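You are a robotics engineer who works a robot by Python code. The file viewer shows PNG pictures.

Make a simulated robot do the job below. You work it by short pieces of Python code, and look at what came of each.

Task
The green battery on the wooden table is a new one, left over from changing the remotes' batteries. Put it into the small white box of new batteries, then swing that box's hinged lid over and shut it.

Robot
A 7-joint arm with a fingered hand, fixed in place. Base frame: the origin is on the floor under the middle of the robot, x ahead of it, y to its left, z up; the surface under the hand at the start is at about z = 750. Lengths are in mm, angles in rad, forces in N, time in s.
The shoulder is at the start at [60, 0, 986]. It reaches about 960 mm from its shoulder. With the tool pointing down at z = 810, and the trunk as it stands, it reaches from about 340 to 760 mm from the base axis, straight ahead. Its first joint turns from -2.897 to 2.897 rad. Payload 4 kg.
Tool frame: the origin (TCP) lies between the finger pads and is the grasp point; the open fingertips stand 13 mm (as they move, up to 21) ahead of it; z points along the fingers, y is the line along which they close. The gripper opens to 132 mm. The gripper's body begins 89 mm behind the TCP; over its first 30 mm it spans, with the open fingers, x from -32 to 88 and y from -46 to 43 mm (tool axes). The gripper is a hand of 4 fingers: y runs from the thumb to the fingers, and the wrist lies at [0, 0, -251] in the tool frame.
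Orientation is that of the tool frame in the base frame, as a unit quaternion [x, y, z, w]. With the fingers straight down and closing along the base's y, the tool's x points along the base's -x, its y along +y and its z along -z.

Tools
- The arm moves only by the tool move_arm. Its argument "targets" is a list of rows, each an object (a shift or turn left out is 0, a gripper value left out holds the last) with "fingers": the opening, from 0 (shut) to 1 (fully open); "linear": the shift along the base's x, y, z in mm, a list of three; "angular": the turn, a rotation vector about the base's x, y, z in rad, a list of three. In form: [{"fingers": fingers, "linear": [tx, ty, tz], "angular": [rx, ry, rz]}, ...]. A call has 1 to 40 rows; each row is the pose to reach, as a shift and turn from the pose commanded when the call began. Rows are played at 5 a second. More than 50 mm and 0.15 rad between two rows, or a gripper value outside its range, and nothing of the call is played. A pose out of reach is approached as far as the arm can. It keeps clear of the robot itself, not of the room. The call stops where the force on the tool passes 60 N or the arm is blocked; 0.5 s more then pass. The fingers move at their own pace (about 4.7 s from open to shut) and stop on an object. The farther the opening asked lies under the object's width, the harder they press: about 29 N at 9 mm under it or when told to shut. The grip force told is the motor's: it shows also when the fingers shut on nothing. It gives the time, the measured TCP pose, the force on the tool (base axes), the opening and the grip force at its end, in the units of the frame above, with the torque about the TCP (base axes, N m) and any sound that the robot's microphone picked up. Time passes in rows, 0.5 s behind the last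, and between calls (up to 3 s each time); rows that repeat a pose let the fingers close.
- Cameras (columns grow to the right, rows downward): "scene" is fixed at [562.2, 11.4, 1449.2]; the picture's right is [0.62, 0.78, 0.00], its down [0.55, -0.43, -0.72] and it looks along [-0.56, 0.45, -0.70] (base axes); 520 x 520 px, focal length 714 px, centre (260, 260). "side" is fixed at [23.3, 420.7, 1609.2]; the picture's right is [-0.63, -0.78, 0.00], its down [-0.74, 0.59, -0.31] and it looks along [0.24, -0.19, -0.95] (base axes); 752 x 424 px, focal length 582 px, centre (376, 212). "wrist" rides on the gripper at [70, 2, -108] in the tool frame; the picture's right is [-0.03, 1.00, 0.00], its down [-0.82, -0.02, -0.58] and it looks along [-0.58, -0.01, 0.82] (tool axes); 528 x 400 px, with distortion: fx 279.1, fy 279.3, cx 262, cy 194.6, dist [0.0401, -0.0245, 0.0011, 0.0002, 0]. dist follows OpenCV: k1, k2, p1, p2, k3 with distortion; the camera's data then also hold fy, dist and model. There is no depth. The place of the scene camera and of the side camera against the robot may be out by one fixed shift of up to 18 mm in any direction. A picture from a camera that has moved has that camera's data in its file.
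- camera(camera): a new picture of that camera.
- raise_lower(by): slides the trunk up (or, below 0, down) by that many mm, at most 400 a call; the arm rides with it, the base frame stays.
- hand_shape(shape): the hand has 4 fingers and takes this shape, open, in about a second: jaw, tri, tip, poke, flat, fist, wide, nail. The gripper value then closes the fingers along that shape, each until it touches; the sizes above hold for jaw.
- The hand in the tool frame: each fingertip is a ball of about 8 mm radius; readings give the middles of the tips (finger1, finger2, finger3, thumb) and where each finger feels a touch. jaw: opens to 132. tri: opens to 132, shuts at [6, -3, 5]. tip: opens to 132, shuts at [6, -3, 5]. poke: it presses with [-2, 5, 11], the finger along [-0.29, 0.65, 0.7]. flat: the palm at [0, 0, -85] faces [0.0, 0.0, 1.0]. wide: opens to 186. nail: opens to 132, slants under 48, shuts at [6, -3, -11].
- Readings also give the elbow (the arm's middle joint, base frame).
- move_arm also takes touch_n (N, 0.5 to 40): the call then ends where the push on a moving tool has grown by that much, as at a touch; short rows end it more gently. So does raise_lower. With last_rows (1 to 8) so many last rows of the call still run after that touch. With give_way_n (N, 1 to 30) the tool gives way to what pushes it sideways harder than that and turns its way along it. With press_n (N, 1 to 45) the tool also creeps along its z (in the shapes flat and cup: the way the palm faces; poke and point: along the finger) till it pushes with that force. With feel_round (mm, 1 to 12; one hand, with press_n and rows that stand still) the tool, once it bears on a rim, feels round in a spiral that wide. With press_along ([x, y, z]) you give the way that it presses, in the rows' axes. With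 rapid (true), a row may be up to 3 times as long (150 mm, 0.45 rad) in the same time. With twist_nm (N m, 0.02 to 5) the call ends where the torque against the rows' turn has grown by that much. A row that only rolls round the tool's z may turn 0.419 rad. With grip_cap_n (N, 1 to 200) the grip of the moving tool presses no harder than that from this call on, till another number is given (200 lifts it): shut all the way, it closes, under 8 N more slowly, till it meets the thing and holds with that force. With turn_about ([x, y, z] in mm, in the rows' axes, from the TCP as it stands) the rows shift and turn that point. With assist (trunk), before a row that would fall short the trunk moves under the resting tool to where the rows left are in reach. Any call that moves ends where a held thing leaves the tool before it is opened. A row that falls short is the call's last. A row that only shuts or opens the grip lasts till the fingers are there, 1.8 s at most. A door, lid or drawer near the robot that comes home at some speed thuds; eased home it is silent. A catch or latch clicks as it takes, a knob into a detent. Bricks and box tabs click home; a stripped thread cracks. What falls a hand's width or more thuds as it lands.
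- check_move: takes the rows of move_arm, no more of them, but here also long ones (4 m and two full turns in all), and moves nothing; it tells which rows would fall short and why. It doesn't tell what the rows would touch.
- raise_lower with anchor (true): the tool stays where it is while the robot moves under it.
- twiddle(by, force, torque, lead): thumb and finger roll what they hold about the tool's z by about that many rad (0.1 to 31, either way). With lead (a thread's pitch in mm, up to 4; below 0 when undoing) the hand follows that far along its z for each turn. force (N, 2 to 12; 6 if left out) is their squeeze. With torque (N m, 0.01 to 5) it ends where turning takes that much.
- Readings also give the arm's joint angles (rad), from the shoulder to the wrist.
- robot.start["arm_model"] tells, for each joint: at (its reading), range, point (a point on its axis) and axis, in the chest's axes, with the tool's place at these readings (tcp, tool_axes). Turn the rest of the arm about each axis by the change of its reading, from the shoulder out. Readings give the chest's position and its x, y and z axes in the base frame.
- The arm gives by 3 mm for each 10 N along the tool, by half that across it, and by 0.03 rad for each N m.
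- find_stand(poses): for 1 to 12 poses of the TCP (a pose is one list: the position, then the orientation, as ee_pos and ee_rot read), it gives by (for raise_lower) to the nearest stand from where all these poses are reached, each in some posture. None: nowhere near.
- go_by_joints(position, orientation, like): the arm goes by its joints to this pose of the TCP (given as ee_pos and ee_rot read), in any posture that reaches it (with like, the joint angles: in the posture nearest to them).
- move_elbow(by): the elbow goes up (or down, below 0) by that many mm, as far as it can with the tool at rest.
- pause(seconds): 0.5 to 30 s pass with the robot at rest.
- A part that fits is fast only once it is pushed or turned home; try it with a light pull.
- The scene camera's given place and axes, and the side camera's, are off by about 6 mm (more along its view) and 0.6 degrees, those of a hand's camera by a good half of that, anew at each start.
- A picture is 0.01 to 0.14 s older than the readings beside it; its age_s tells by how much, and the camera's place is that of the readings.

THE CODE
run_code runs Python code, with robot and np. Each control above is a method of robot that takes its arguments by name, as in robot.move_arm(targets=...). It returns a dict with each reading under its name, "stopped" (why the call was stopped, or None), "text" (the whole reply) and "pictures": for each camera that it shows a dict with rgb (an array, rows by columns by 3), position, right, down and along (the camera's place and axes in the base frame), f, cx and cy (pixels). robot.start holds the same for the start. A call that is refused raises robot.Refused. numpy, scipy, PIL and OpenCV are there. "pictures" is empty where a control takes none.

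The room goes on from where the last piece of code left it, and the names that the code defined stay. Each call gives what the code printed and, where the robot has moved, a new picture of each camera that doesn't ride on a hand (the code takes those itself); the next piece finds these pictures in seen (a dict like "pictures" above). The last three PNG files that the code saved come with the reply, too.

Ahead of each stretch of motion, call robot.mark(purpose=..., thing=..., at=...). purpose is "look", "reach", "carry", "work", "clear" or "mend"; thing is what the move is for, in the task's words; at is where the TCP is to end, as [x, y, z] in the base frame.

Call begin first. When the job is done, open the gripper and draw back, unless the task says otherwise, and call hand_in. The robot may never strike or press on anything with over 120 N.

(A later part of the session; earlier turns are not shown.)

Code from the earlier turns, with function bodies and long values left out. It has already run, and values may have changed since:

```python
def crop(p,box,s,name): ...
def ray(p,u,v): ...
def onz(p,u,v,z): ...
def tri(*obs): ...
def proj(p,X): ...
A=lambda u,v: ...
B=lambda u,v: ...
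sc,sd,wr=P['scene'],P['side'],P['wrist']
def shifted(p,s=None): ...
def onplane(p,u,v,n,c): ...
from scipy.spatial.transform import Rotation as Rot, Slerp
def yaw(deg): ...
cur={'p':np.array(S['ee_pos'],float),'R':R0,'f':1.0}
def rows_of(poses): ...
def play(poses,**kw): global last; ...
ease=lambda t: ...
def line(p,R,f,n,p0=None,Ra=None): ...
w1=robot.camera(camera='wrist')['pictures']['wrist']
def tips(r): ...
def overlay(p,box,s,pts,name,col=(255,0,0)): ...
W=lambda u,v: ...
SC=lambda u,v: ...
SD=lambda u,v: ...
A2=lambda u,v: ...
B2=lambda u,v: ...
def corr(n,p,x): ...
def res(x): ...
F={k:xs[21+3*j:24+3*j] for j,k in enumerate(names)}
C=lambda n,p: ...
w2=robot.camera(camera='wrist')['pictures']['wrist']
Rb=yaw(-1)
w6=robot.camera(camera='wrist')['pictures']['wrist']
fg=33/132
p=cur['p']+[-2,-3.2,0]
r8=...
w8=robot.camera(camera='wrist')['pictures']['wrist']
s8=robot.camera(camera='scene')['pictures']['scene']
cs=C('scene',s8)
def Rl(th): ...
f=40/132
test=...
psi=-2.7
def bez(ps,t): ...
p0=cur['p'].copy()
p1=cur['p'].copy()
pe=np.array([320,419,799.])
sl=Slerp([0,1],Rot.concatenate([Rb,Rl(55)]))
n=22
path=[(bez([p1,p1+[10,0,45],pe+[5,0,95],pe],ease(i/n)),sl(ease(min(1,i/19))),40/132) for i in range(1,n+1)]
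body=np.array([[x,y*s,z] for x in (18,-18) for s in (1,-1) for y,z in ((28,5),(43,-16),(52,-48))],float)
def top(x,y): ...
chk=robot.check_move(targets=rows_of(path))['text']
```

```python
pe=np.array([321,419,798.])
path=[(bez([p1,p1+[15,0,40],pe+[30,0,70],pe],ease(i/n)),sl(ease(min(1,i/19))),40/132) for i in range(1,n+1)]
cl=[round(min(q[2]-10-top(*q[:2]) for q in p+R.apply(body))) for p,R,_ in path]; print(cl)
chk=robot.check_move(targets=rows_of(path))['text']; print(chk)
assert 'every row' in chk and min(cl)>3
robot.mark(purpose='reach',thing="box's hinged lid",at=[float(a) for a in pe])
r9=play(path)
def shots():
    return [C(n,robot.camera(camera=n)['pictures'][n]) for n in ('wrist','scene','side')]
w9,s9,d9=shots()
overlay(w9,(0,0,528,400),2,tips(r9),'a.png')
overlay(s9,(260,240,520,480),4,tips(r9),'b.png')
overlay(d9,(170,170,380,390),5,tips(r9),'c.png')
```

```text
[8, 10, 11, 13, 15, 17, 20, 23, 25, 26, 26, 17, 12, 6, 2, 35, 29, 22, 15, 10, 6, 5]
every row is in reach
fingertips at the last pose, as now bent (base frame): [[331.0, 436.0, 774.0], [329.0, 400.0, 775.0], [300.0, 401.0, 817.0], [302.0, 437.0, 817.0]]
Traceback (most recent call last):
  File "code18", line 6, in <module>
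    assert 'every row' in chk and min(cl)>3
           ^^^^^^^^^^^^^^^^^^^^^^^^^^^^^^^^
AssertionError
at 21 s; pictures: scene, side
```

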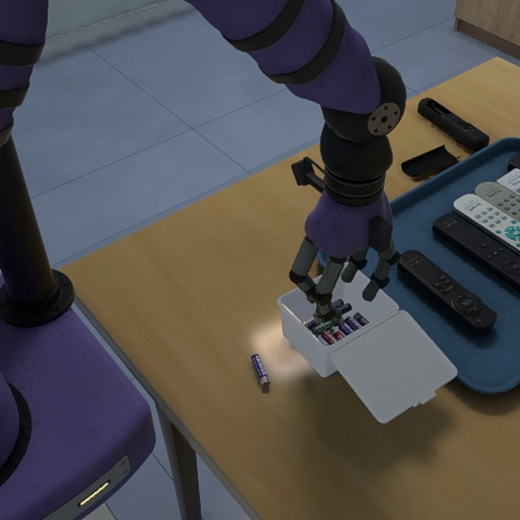

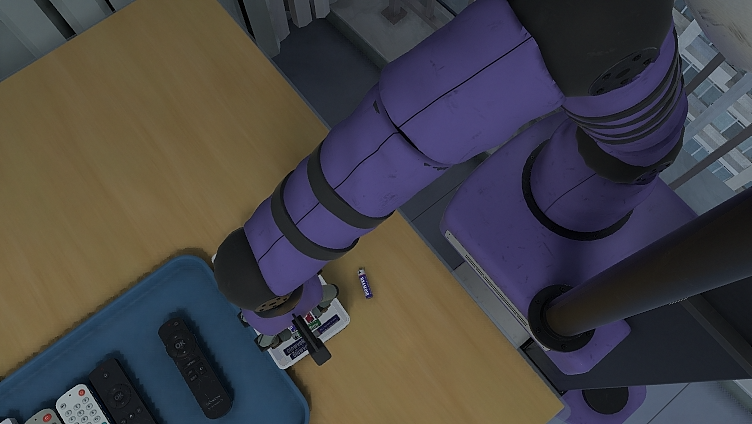

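```python
path=[(bez([p1,p1+[15,0,45],pe+[35,0,85],pe],ease(i/n)),sl(ease(min(1,i/19))),40/132) for i in range(1,n+1)]
cl=[round(min(q[2]-10-top(*q[:2]) for q in p+R.apply(body))) for p,R,_ in path]; print(cl)
chk=robot.check_move(targets=rows_of(path))['text']; print(chk)
assert 'every row' in chk and min(cl)>3
robot.mark(purpose='reach',thing="box's hinged lid",at=[float(a) for a in pe])
r9=play(path)
def shots():
    return [C(n,robot.camera(camera=n)['pictures'][n]) for n in ('wrist','scene','side')]
w9,s9,d9=shots()
overlay(w9,(0,0,528,400),2,tips(r9),'a.png')
overlay(s9,(260,240,520,480),4,tips(r9),'b.png')
overlay(d9,(170,170,380,390),5,tips(r9),'c.png')
```

```text
[9, 10, 12, 15, 18, 20, 24, 28, 31, 33, 34, 25, 20, 13, 8, 41, 33, 25, 17, 11, 7, 5]
every row is in reach
fingertips at the last pose, as now bent (base frame): [[331.0, 436.0, 774.0], [329.0, 400.0, 775.0], [300.0, 401.0, 817.0], [302.0, 437.0, 817.0]]
t: 25.3
ee_pos: [320.6, 419.0, 797.5]
ee_rot: [0.641, 0.614, -0.317, -0.335]
contact_force: [-0.4, -0.3, -0.7]
torque: [0.0, -0.03, 0.0]
width: 38.5
gripper_force: 0.1
shape: jaw
fingertips: [[17.9, 28.2, 6.6], [-18.0, 27.8, 5.7], [-18.1, -28.2, 5.0], [18.0, -27.8, 5.4]]
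joint angles: [-0.784, 1.08, -0.117, 1.196, 0.684, 1.686, 0.51]
elbow: [304.7, 239.0, 1127.6]
joints allow a turn about the tool's z of: [2.618, -4.538]
trunk travel left (down, up): [-431.0, 159.0]
chest position: [1.8, -0.2, 986.1]
chest axes: [[1.0, 0.0, -0.0002], [0.0, 1.0, -0.0001], [0.0002, 0.0001, 1.0]]
at 25 s; pictures: scene, side, a.png, b.png, c.png
```

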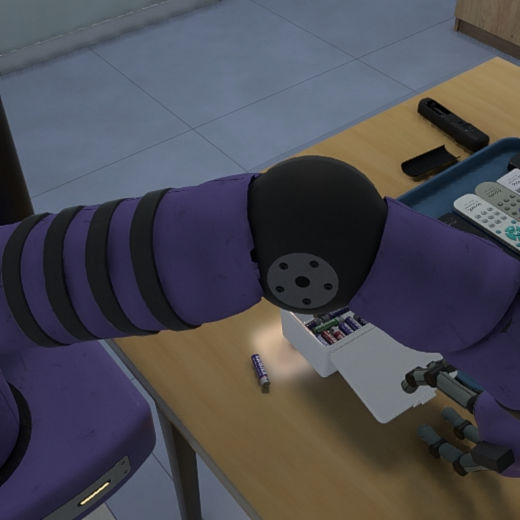

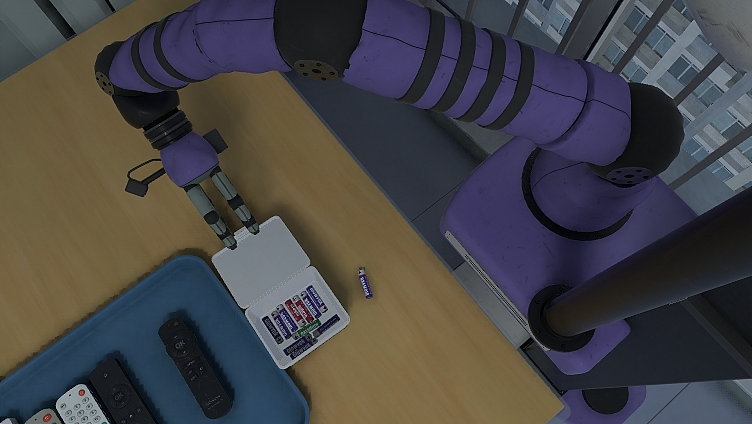

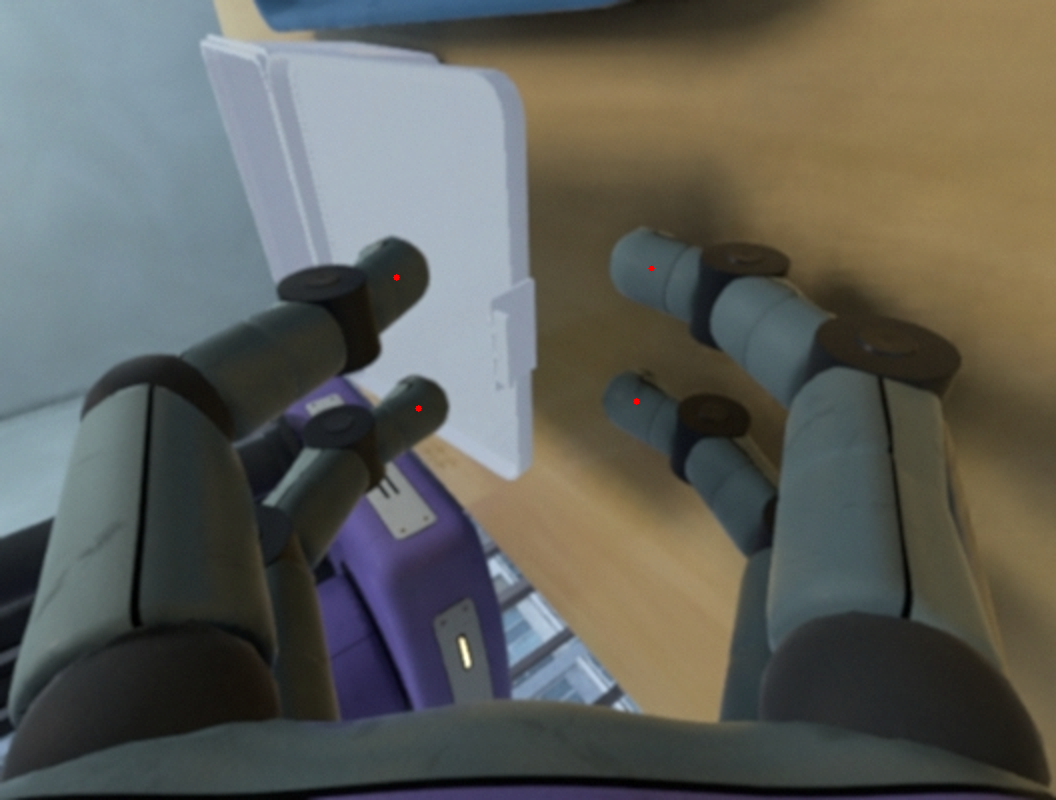

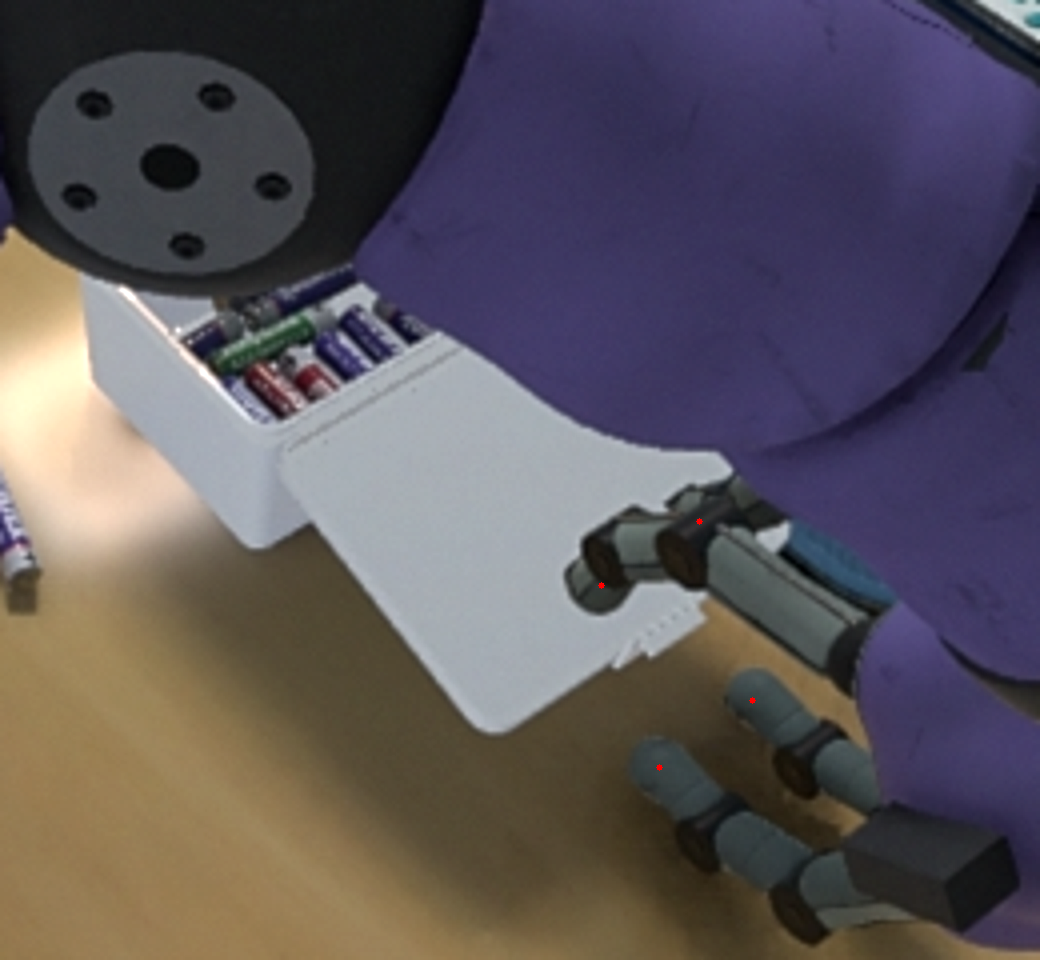

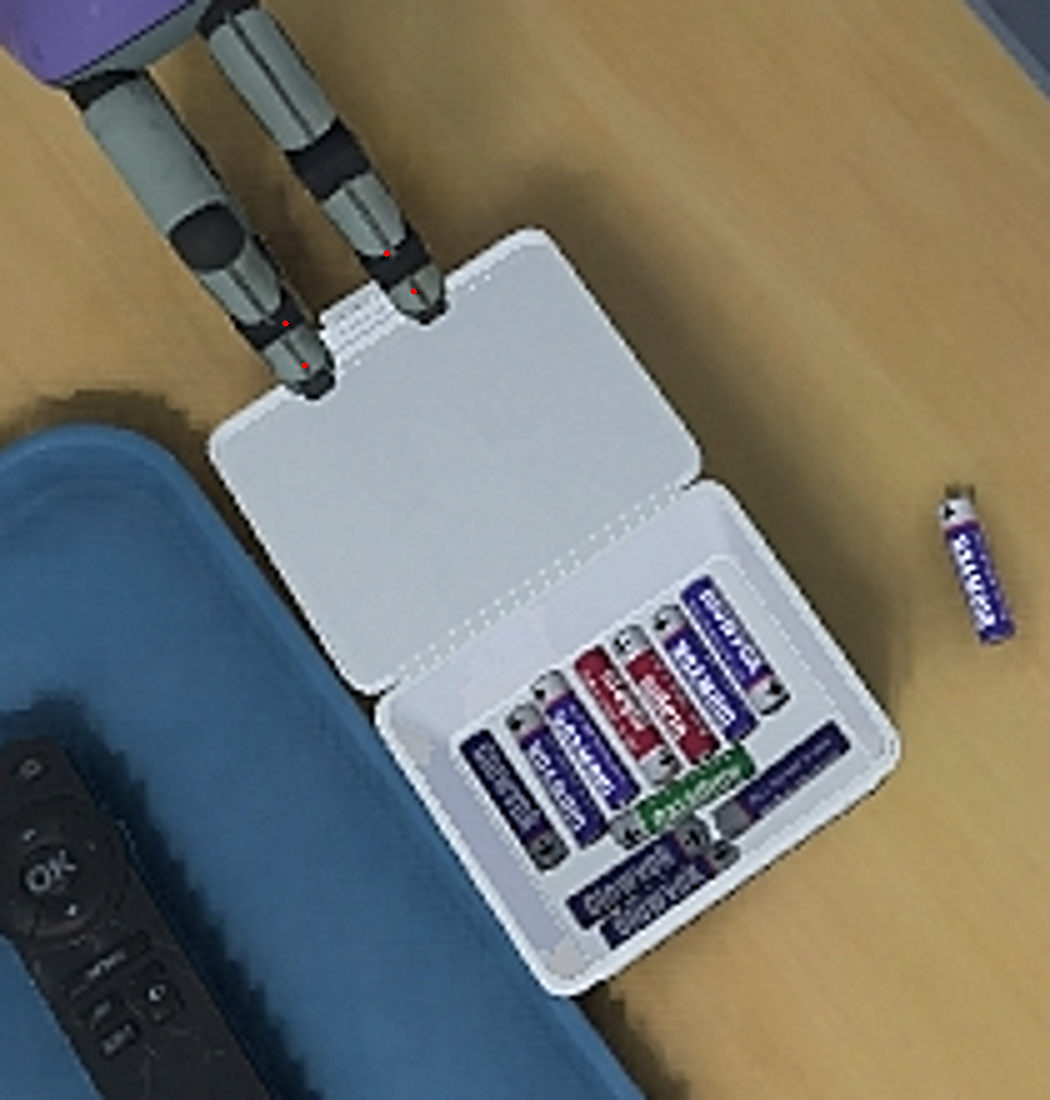

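```python
D=lambda u,v:(d9,170+u/5-.5,170+v/5-.5); Wq=lambda u,v:(w9,u/2-.5,v/2-.5); Sq=lambda u,v:(s9,260+u/4-.5,240+v/4-.5)
print('lid -y',tri(D(536,228),Wq(520,478),Sq(498,733)))
print('lid +y',tri(D(209,440),Wq(508,80)))
print('hinge +y',tri(D(384,693),Wq(268,66)))
print('hinge -y',tri(D(694,484),Sq(287,449)))
print('front +y',tri(D(564,995),Wq(204,39)))
for nm,(u,v) in {'h+':(384,693),'h-':(694,484),'front':(740,893),'f+':(564,995),'f-':(900,753)}.items(): print(nm,onz(*D(u,v),812))
for nm,(u,v),y in [('edge low',(528,200),448),('edge top',(508,200),448),('tab base',(535,280),432),('tab top',(492,303),432)]:
    print(nm,onplane(*Wq(u,v),[1,0,0],309))
print(onz(*D(480,255),790),onz(*D(250,403),790))
crop(w9,(90,0,330,250),4,'a.png')
```

```text
lid -y (array([303.1, 363.6, 790. ]), [1.3, 1.3, 1.0])
lid +y (array([309.6, 472.9, 790.5]), [0.7, 0.7])
hinge +y (array([214. , 474.3, 811.5]), [1.5, 1.5])
hinge -y (array([209.5, 373.2, 806.6]), [0.6, 0.6])
front +y (array([119.7, 482.4, 810.9]), [1.1, 1.1])
h+ [213.9 472.8 812. ]
h- [207.8 373.1 812. ]
front [111.6 429.6 812. ]
f+ [119.5 481.2 812. ]
f- [114.1 374.  812. ]
edge low [309.  450.1 786.8]
edge top [309.  451.1 792.1]
tab base [309.  431.  785.8]
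tab top [309.  428.7 798.4]
[306.7 379.9 790. ] [311.6 457.  790. ]
at 25 s; pictures: a.png
```

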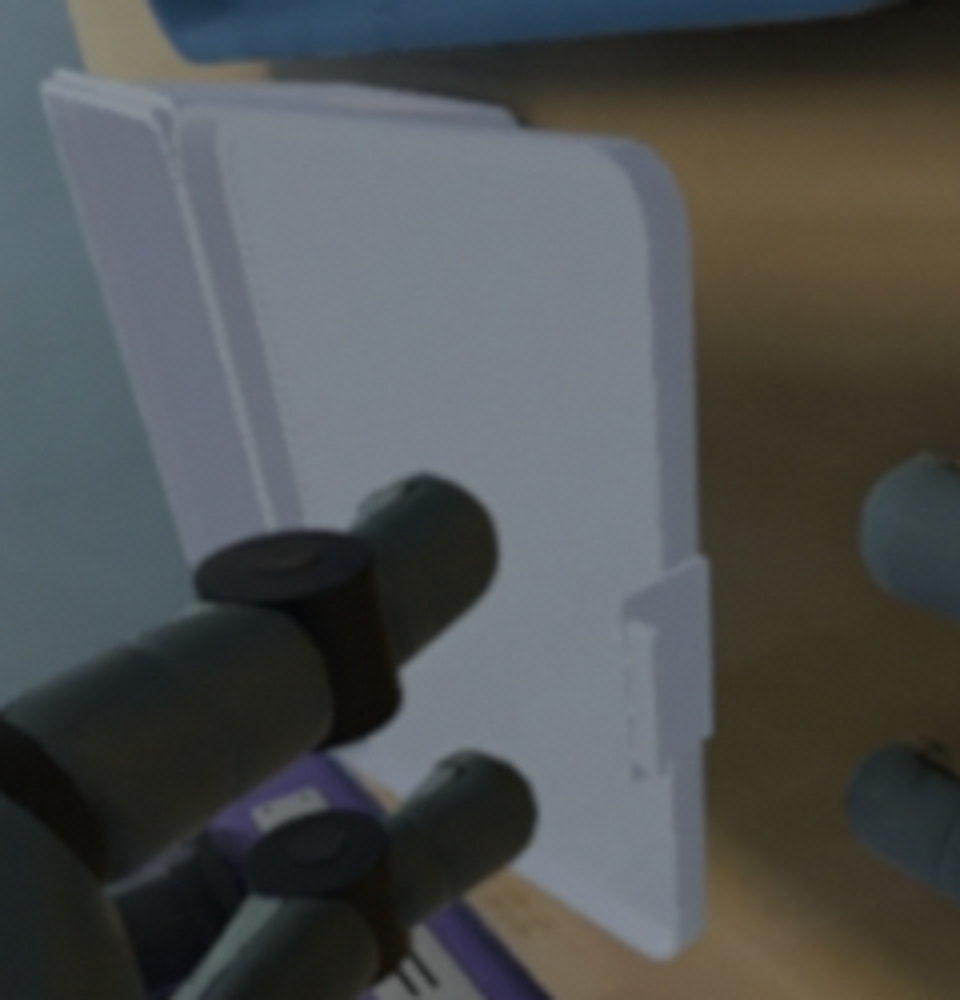

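```python
psi=-3.2; H=np.array([211.3,423.3,811.]); Z=Rot.from_euler('z',psi,degrees=True)
def lidpt(phi,r,d):
    a=np.radians(phi); return H+Z.apply([-r*np.cos(a)+d*np.sin(a),0,r*np.sin(a)+d*np.cos(a)])
def pose_tip(Pt,th,w,side=1):
    R=Rl(th); return (Pt-R.apply([0,side*(w/2+8),5.5]),R,w/132)
thf=lambda phi:np.interp(phi,[20,50,90,140,195],[-25,-20,0,28,55])
wf=lambda phi:np.interp(phi,[110,165],[28,40])
Pn=cur['p']+cur['R'].apply([0,28,5.5]); Pa=lidpt(195,86,14.5)
ins=[pose_tip(Pn+(Pa-Pn)*t,55,40) for t in (.08,.28,.55,.8,.96)]
phis=np.concatenate([[193,189.5,185],np.arange(179,66,-6),[66,63,62]])
arc=[pose_tip(lidpt(a,84,14.5),thf(a),40 if a>150 else 28 if a<125 else 34) for a in phis]
print(Pn,Pa,len(ins+arc))
chk=robot.check_move(targets=rows_of(ins+arc))['text']; print(chk); assert 'every row' in chk
robot.mark(purpose='work',thing="box's hinged lid",at=[float(a) for a in arc[-1][0]])
r10=play(ins+arc)
w10,s10,d10=shots()
pts=[H+Z.apply([0,y,0]) for y in (-50,50)]+[lidpt(62,99,3)+Z.apply([0,y,0]) for y in (-54,54)]
overlay(w10,(0,0,528,400),2,pts,'a.png')
overlay(s10,(240,180,440,400),4,pts,'b.png')
```

```text
[332.5 418.5 771.9] [290.5 418.9 774.7] 30
every row is in reach
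fingertips at the last pose, as now bent (base frame): [[191.0, 442.0, 893.0], [188.0, 406.0, 894.0], [134.0, 409.0, 881.0], [136.0, 445.0, 881.0]]
t: 31.7
ee_pos: [161.7, 425.1, 891.7]
ee_rot: [0.722, 0.682, 0.082, 0.087]
contact_force: [-0.1, -0.1, 0.4]
torque: [-0.01, 0.06, -0.02]
width: 28.3
gripper_force: 0.1
shape: jaw
fingertips: [[17.8, 21.7, 4.6], [-17.9, 22.5, 4.5], [-18.2, -21.4, 5.4], [17.6, -21.7, 5.4]]
joint angles: [-1.845, 0.361, -0.452, 1.946, -0.11, 0.85, 1.552]
elbow: [32.8, 159.2, 1319.4]
joints allow a turn about the tool's z of: [0.175, -5.411]
trunk travel left (down, up): [-431.0, 159.0]
chest position: [1.7, -0.3, 986.1]
chest axes: [[1.0, 0.0, -0.0001], [0.0, 1.0, -0.0001], [0.0001, 0.0001, 1.0]]
at 32 s; pictures: scene, side, a.png, b.png
```

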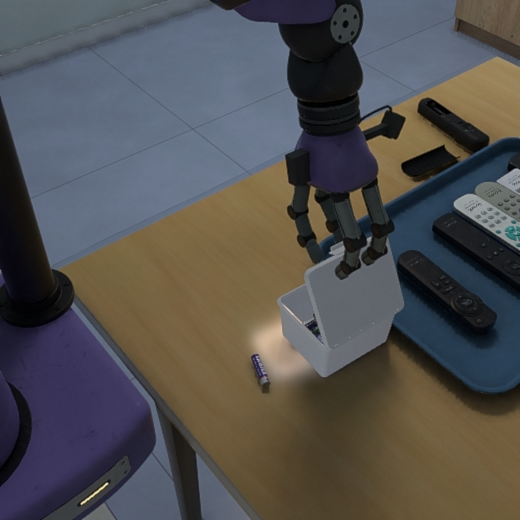

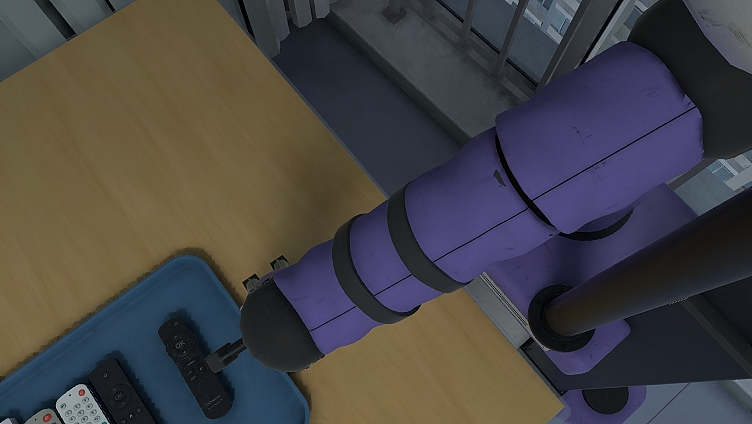

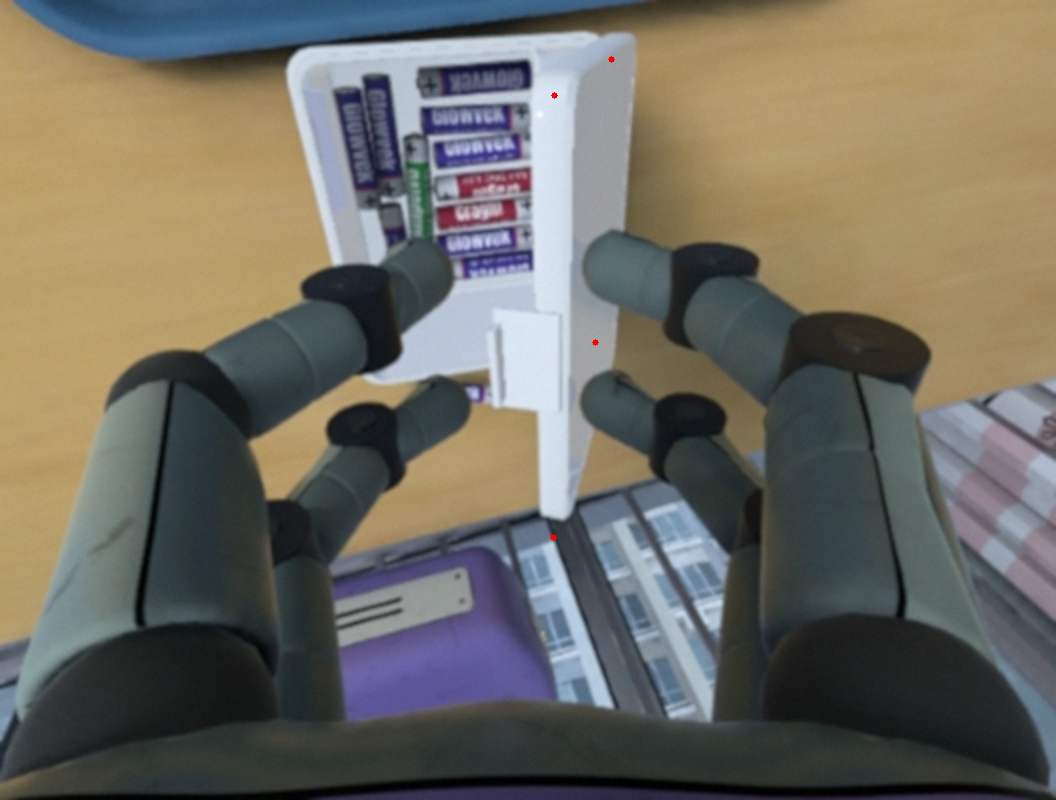

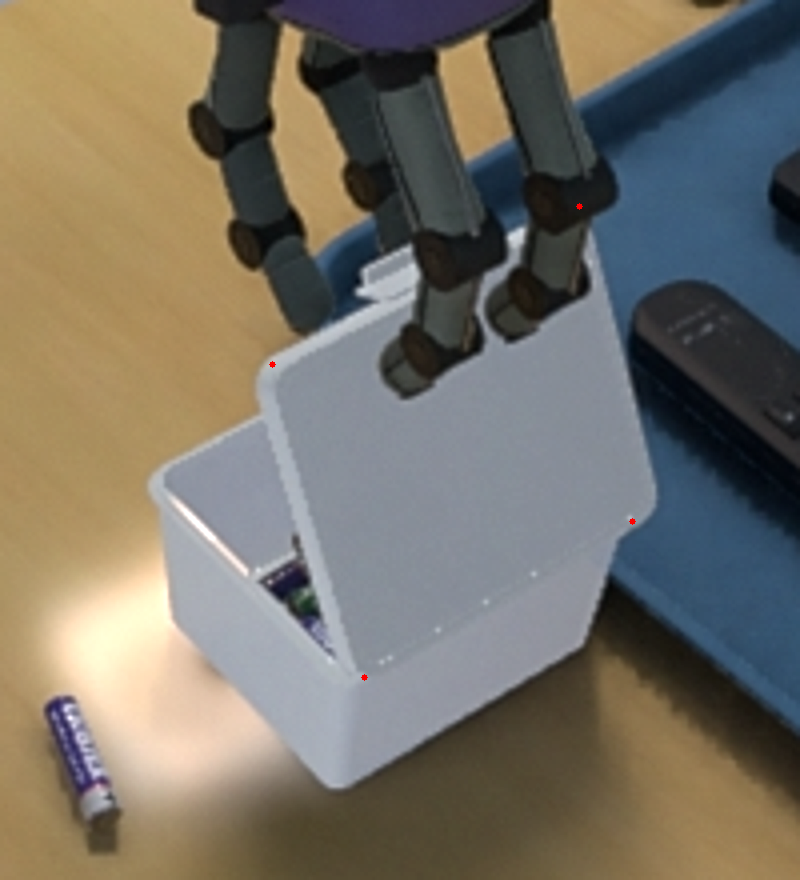

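```python
th=float(thf(62))
arc=[pose_tip(lidpt(a,np.interp(a,[10,62],[88,84]),14.5),th,28) for a in (60,56,50,44,38,32,26,21,16,12.5,10)]
press=[pose_tip(lidpt(a,88,14.5),th,28) for a in (8,6,4.5,3.5,2.5,1.5,0.5,-0.5,-1.5,-2.5,-3.5)]
chk=robot.check_move(targets=rows_of(arc+press))['text']; print(chk); assert 'every row' in chk
robot.mark(purpose='work',thing="box's hinged lid",at=[float(a) for a in press[-4][0]])
r11=play(arc)
if np.linalg.norm(r11['contact_force'])<3: r11=play(press,touch_n=14)
w11,s11,d11=shots()
overlay(w11,(0,0,528,400),2,[],'a.png')
overlay(s11,(250,230,420,400),5,[],'b.png')
```

```text
every row is in reach
fingertips at the last pose, as now bent (base frame): [[123.0, 446.0, 821.0], [121.0, 410.0, 821.0], [78.0, 412.0, 810.0], [80.0, 448.0, 810.0]]
t: 34.3
ee_pos: [103.2, 428.0, 840.1]
ee_rot: [0.722, 0.682, 0.081, 0.088]
contact_force: [-0.2, 0.8, 0.5]
torque: [-0.02, -0.02, -0.01]
width: 28.3
gripper_force: 0.0
shape: jaw
fingertips: [[17.8, 21.7, 4.6], [-17.9, 22.5, 4.5], [-18.2, -21.4, 5.4], [17.6, -21.7, 5.4]]
joint angles: [-1.817, 0.431, -0.255, 1.997, -0.194, 0.754, 1.785]
elbow: [22.4, 185.5, 1307.3]
joints allow a turn about the tool's z of: [0.0, -5.585]
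trunk travel left (down, up): [-431.0, 159.0]
chest position: [1.7, -0.3, 986.1]
chest axes: [[1.0, 0.0, -0.0001], [0.0, 1.0, -0.0001], [0.0001, 0.0001, 1.0]]
t: 37.1
ee_pos: [98.3, 429.2, 827.8]
ee_rot: [0.722, 0.681, 0.087, 0.089]
contact_force: [-0.3, 1.1, 4.0]
torque: [-0.08, -0.09, 0.0]
width: 28.2
gripper_force: 0.1
shape: jaw
fingertips: [[17.8, 21.7, 4.6], [-17.9, 22.5, 4.5], [-18.2, -21.4, 5.4], [17.6, -21.7, 5.4]]
touch: [[16.6, 20.8, 15.2], [-19.1, 20.6, 15.3], -, -]
joint angles: [-1.81, 0.457, -0.23, 2.005, -0.225, 0.724, 1.833]
elbow: [20.0, 190.8, 1302.6]
joints allow a turn about the tool's z of: [0.0, -5.585]
trunk travel left (down, up): [-431.0, 159.0]
chest position: [0.6, 0.2, 985.4]
chest axes: [[1.0, 0.0, 0.0], [0.0, 1.0, 0.0], [0.0, 0.0, 1.0]]
heard: click
stopped in row 11: the force on the tool changed by as much as was asked; the commanded pose now lies on the row's line, as far along as the tool got
at 37 s; pictures: scene, side, a.png, b.png
```

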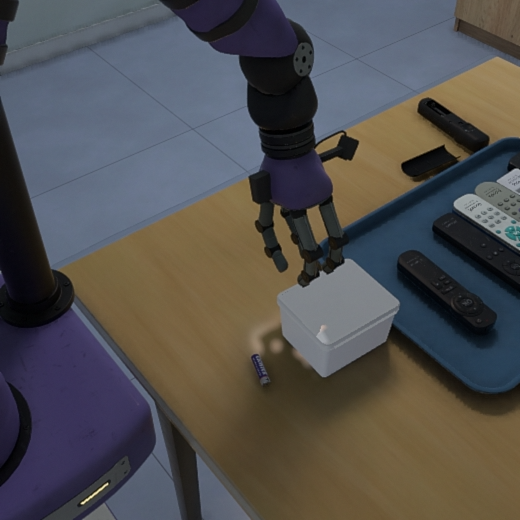

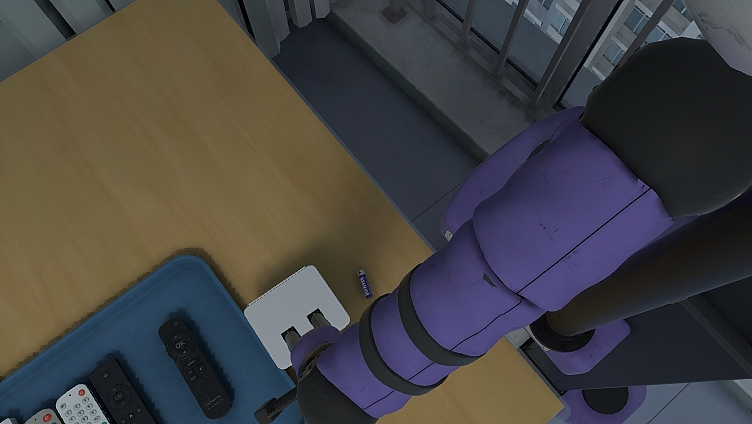

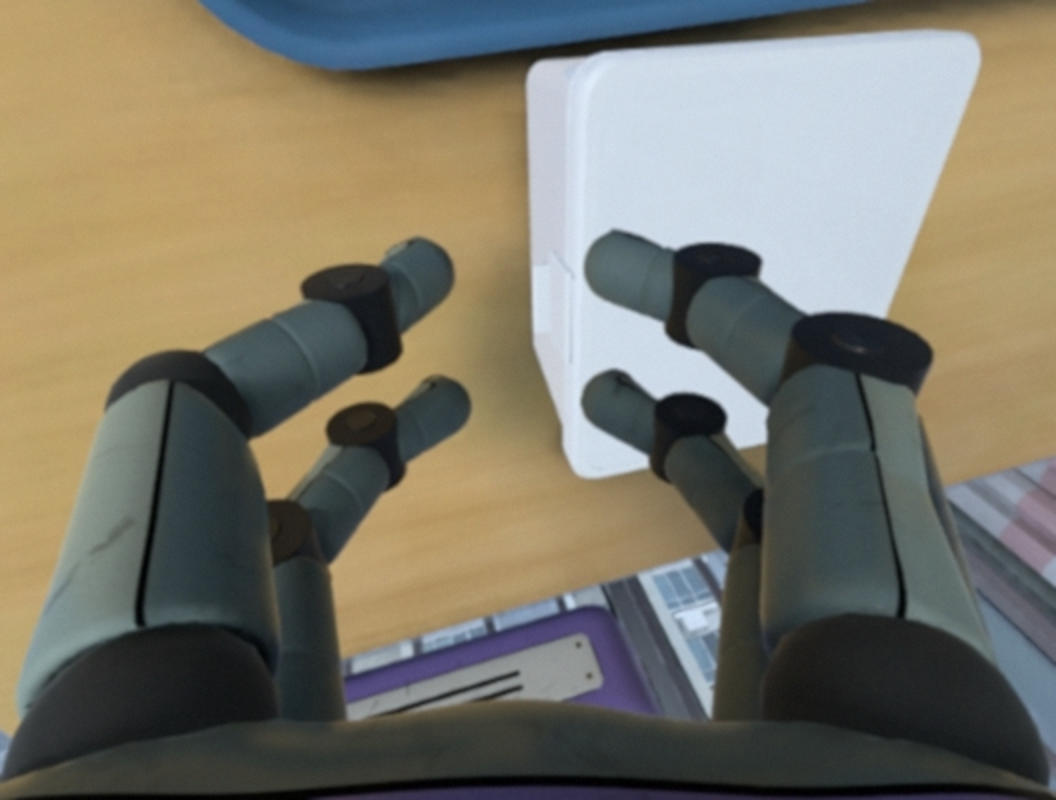

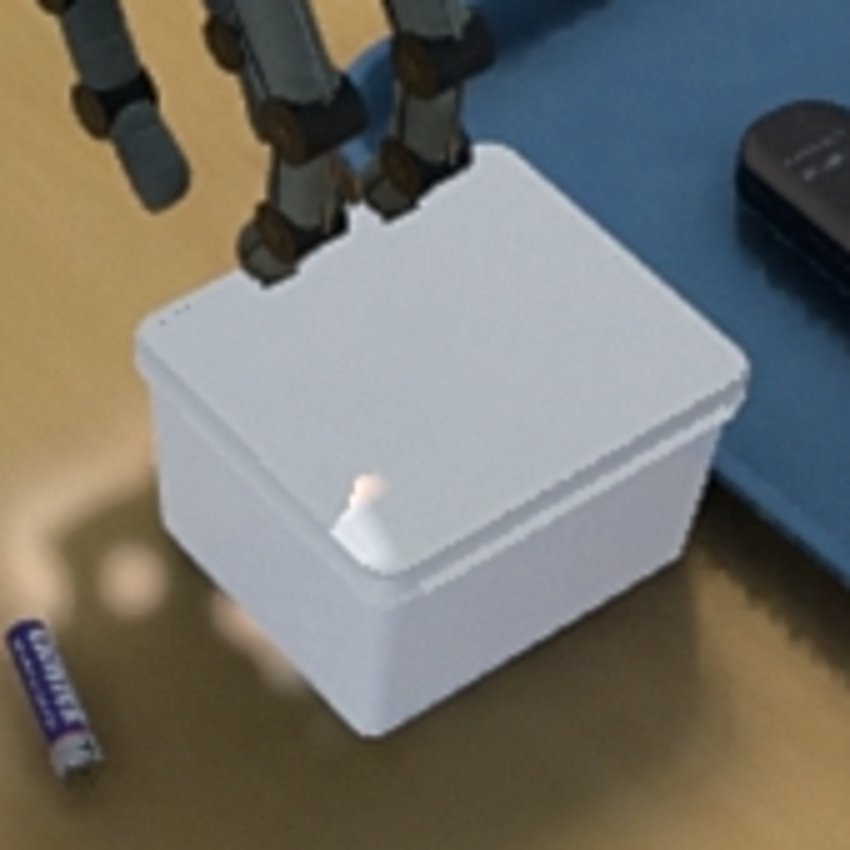

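```python
print('pole base',tri((d11,562,318),(s11,35,297)))
p0=cur['p'].copy(); pe=np.array([230,400,990.]); n=14
sl=Slerp([0,1],Rot.concatenate([cur['R'],Rl(0)]))
path=[(bez([p0,p0+[0,0,110],pe],ease(i/n)),sl(ease(max(0,i-2)/(n-2))),28/132 if i<4 else 1.0) for i in range(1,n+1)]
chk=robot.check_move(targets=rows_of(path))['text']; print(chk); assert 'every row' in chk
robot.mark(purpose='clear',thing="box's hinged lid",at=[float(a) for a in pe])
r12=play(path)
w12,s12,d12=shots()
overlay(w12,(0,0,528,400),2,[],'a.png')
overlay(s12,(250,230,420,400),5,[],'b.png')
overlay(d12,(220,240,390,390),5,[],'c.png')
```

```text
pole base (array([-62.1, 150. , 812.5]), [0.6, 0.6])
every row is in reach
fingertips at the last pose, as now bent (base frame): [[254.0, 416.0, 984.0], [252.0, 380.0, 984.0], [208.0, 383.0, 984.0], [210.0, 419.0, 984.0]]
t: 40.4
ee_pos: [230.4, 399.5, 988.1]
ee_rot: [0.725, 0.689, -0.002, 0.0]
contact_force: [-0.1, -0.3, 0.4]
torque: [0.0, 0.02, 0.02]
width: 131.5
gripper_force: 0.0
shape: jaw
fingertips: [[18.3, 73.8, 5.5], [-17.8, 74.1, 4.7], [-17.3, -73.9, 5.1], [17.7, -74.2, 5.8]]
joint angles: [-1.426, 0.23, -0.307, 1.763, 0.077, 1.164, 1.147]
elbow: [88.9, 116.7, 1336.7]
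joints allow a turn about the tool's z of: [1.92, -4.363]
trunk travel left (down, up): [-431.0, 159.0]
chest position: [1.1, 1.0, 987.3]
chest axes: [[1.0, 0.0, -0.0002], [0.0, 1.0, -0.0001], [0.0002, 0.0001, 1.0]]
at 40 s; pictures: scene, side, a.png, b.png, c.png
```

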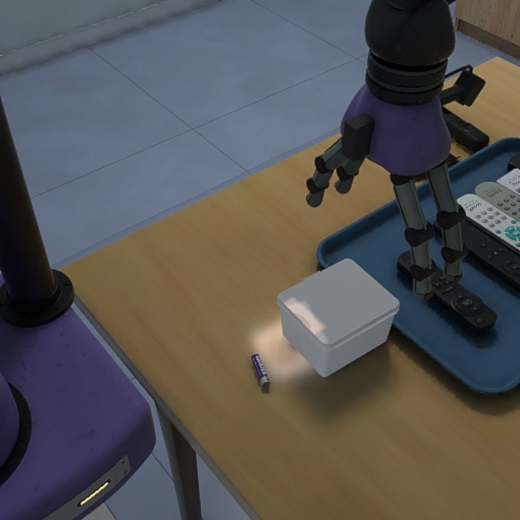

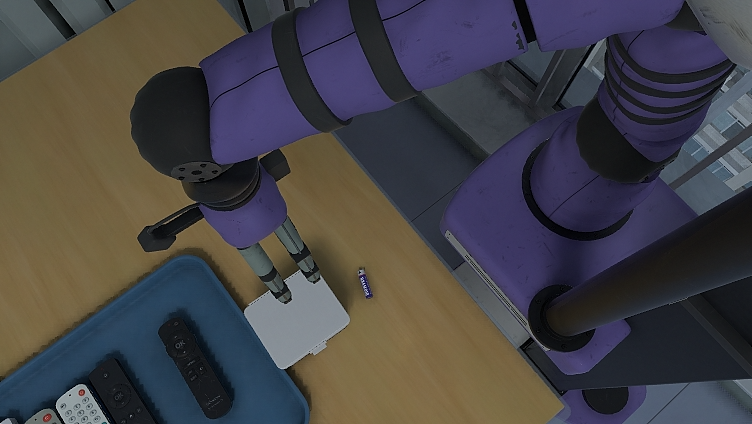

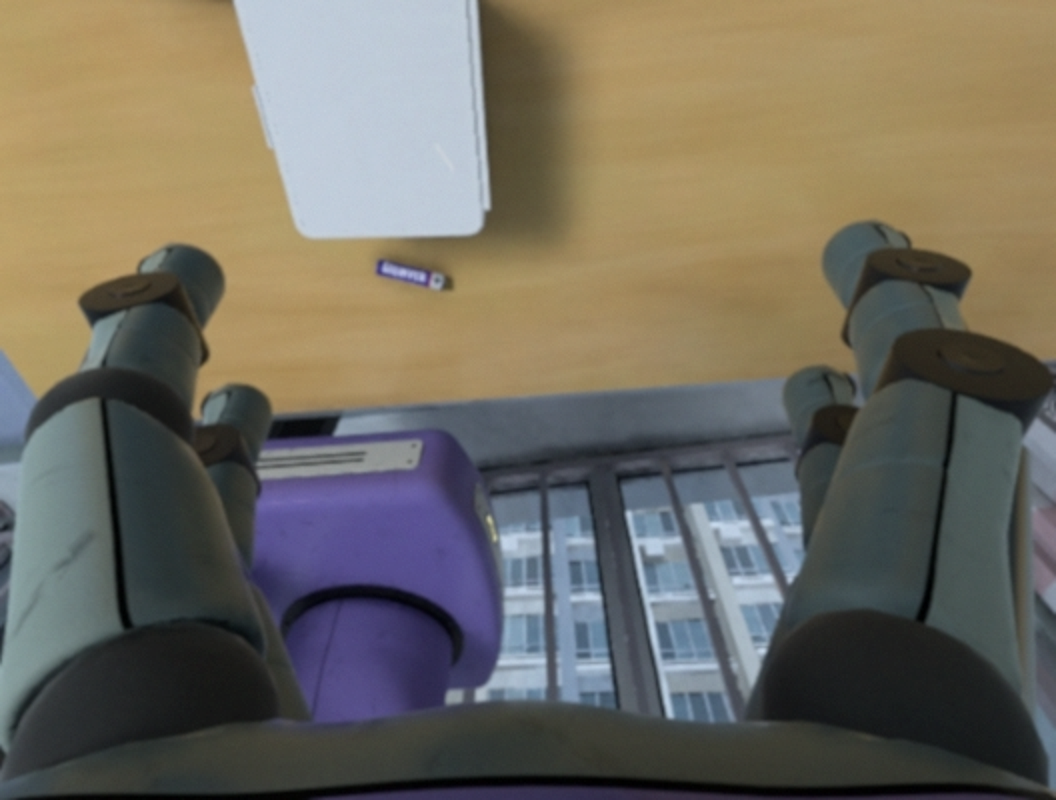

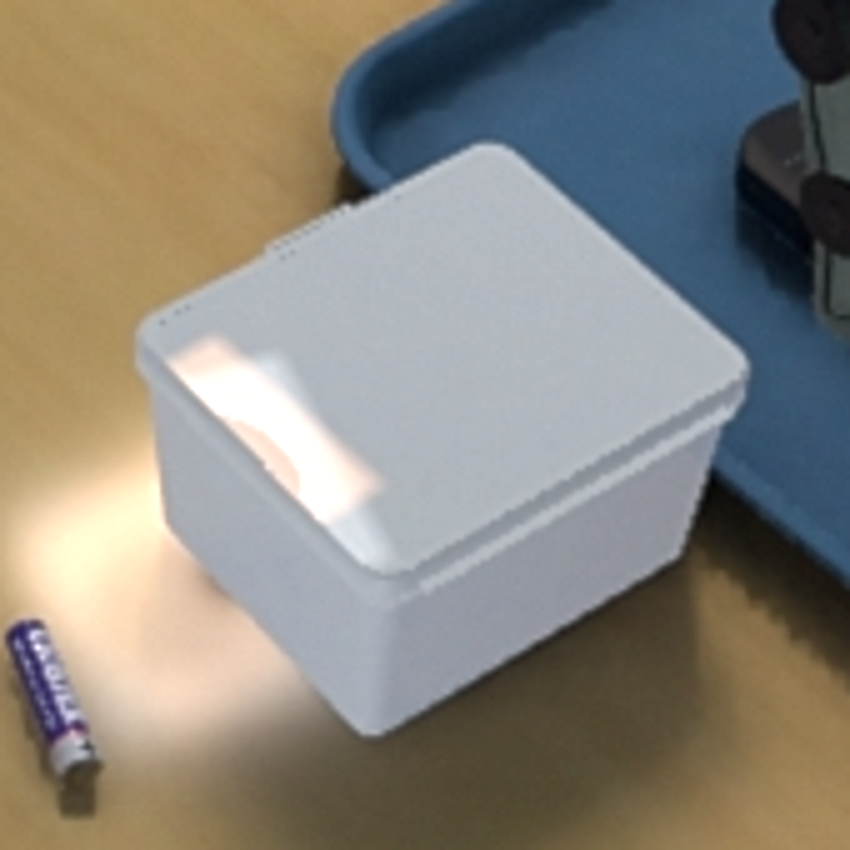

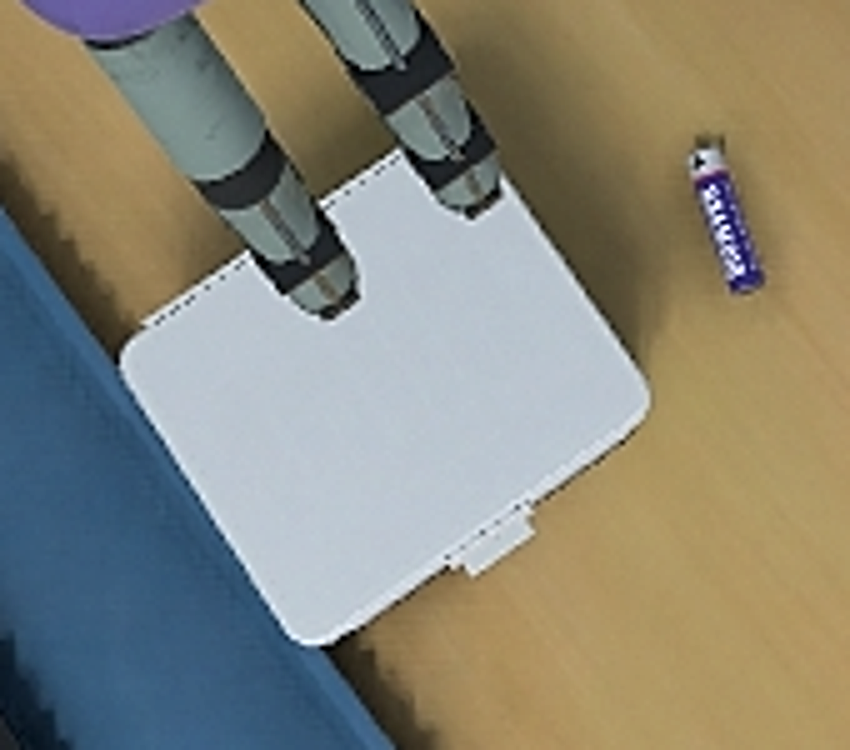

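Request:
hand_in()

```text
Handed in.
```

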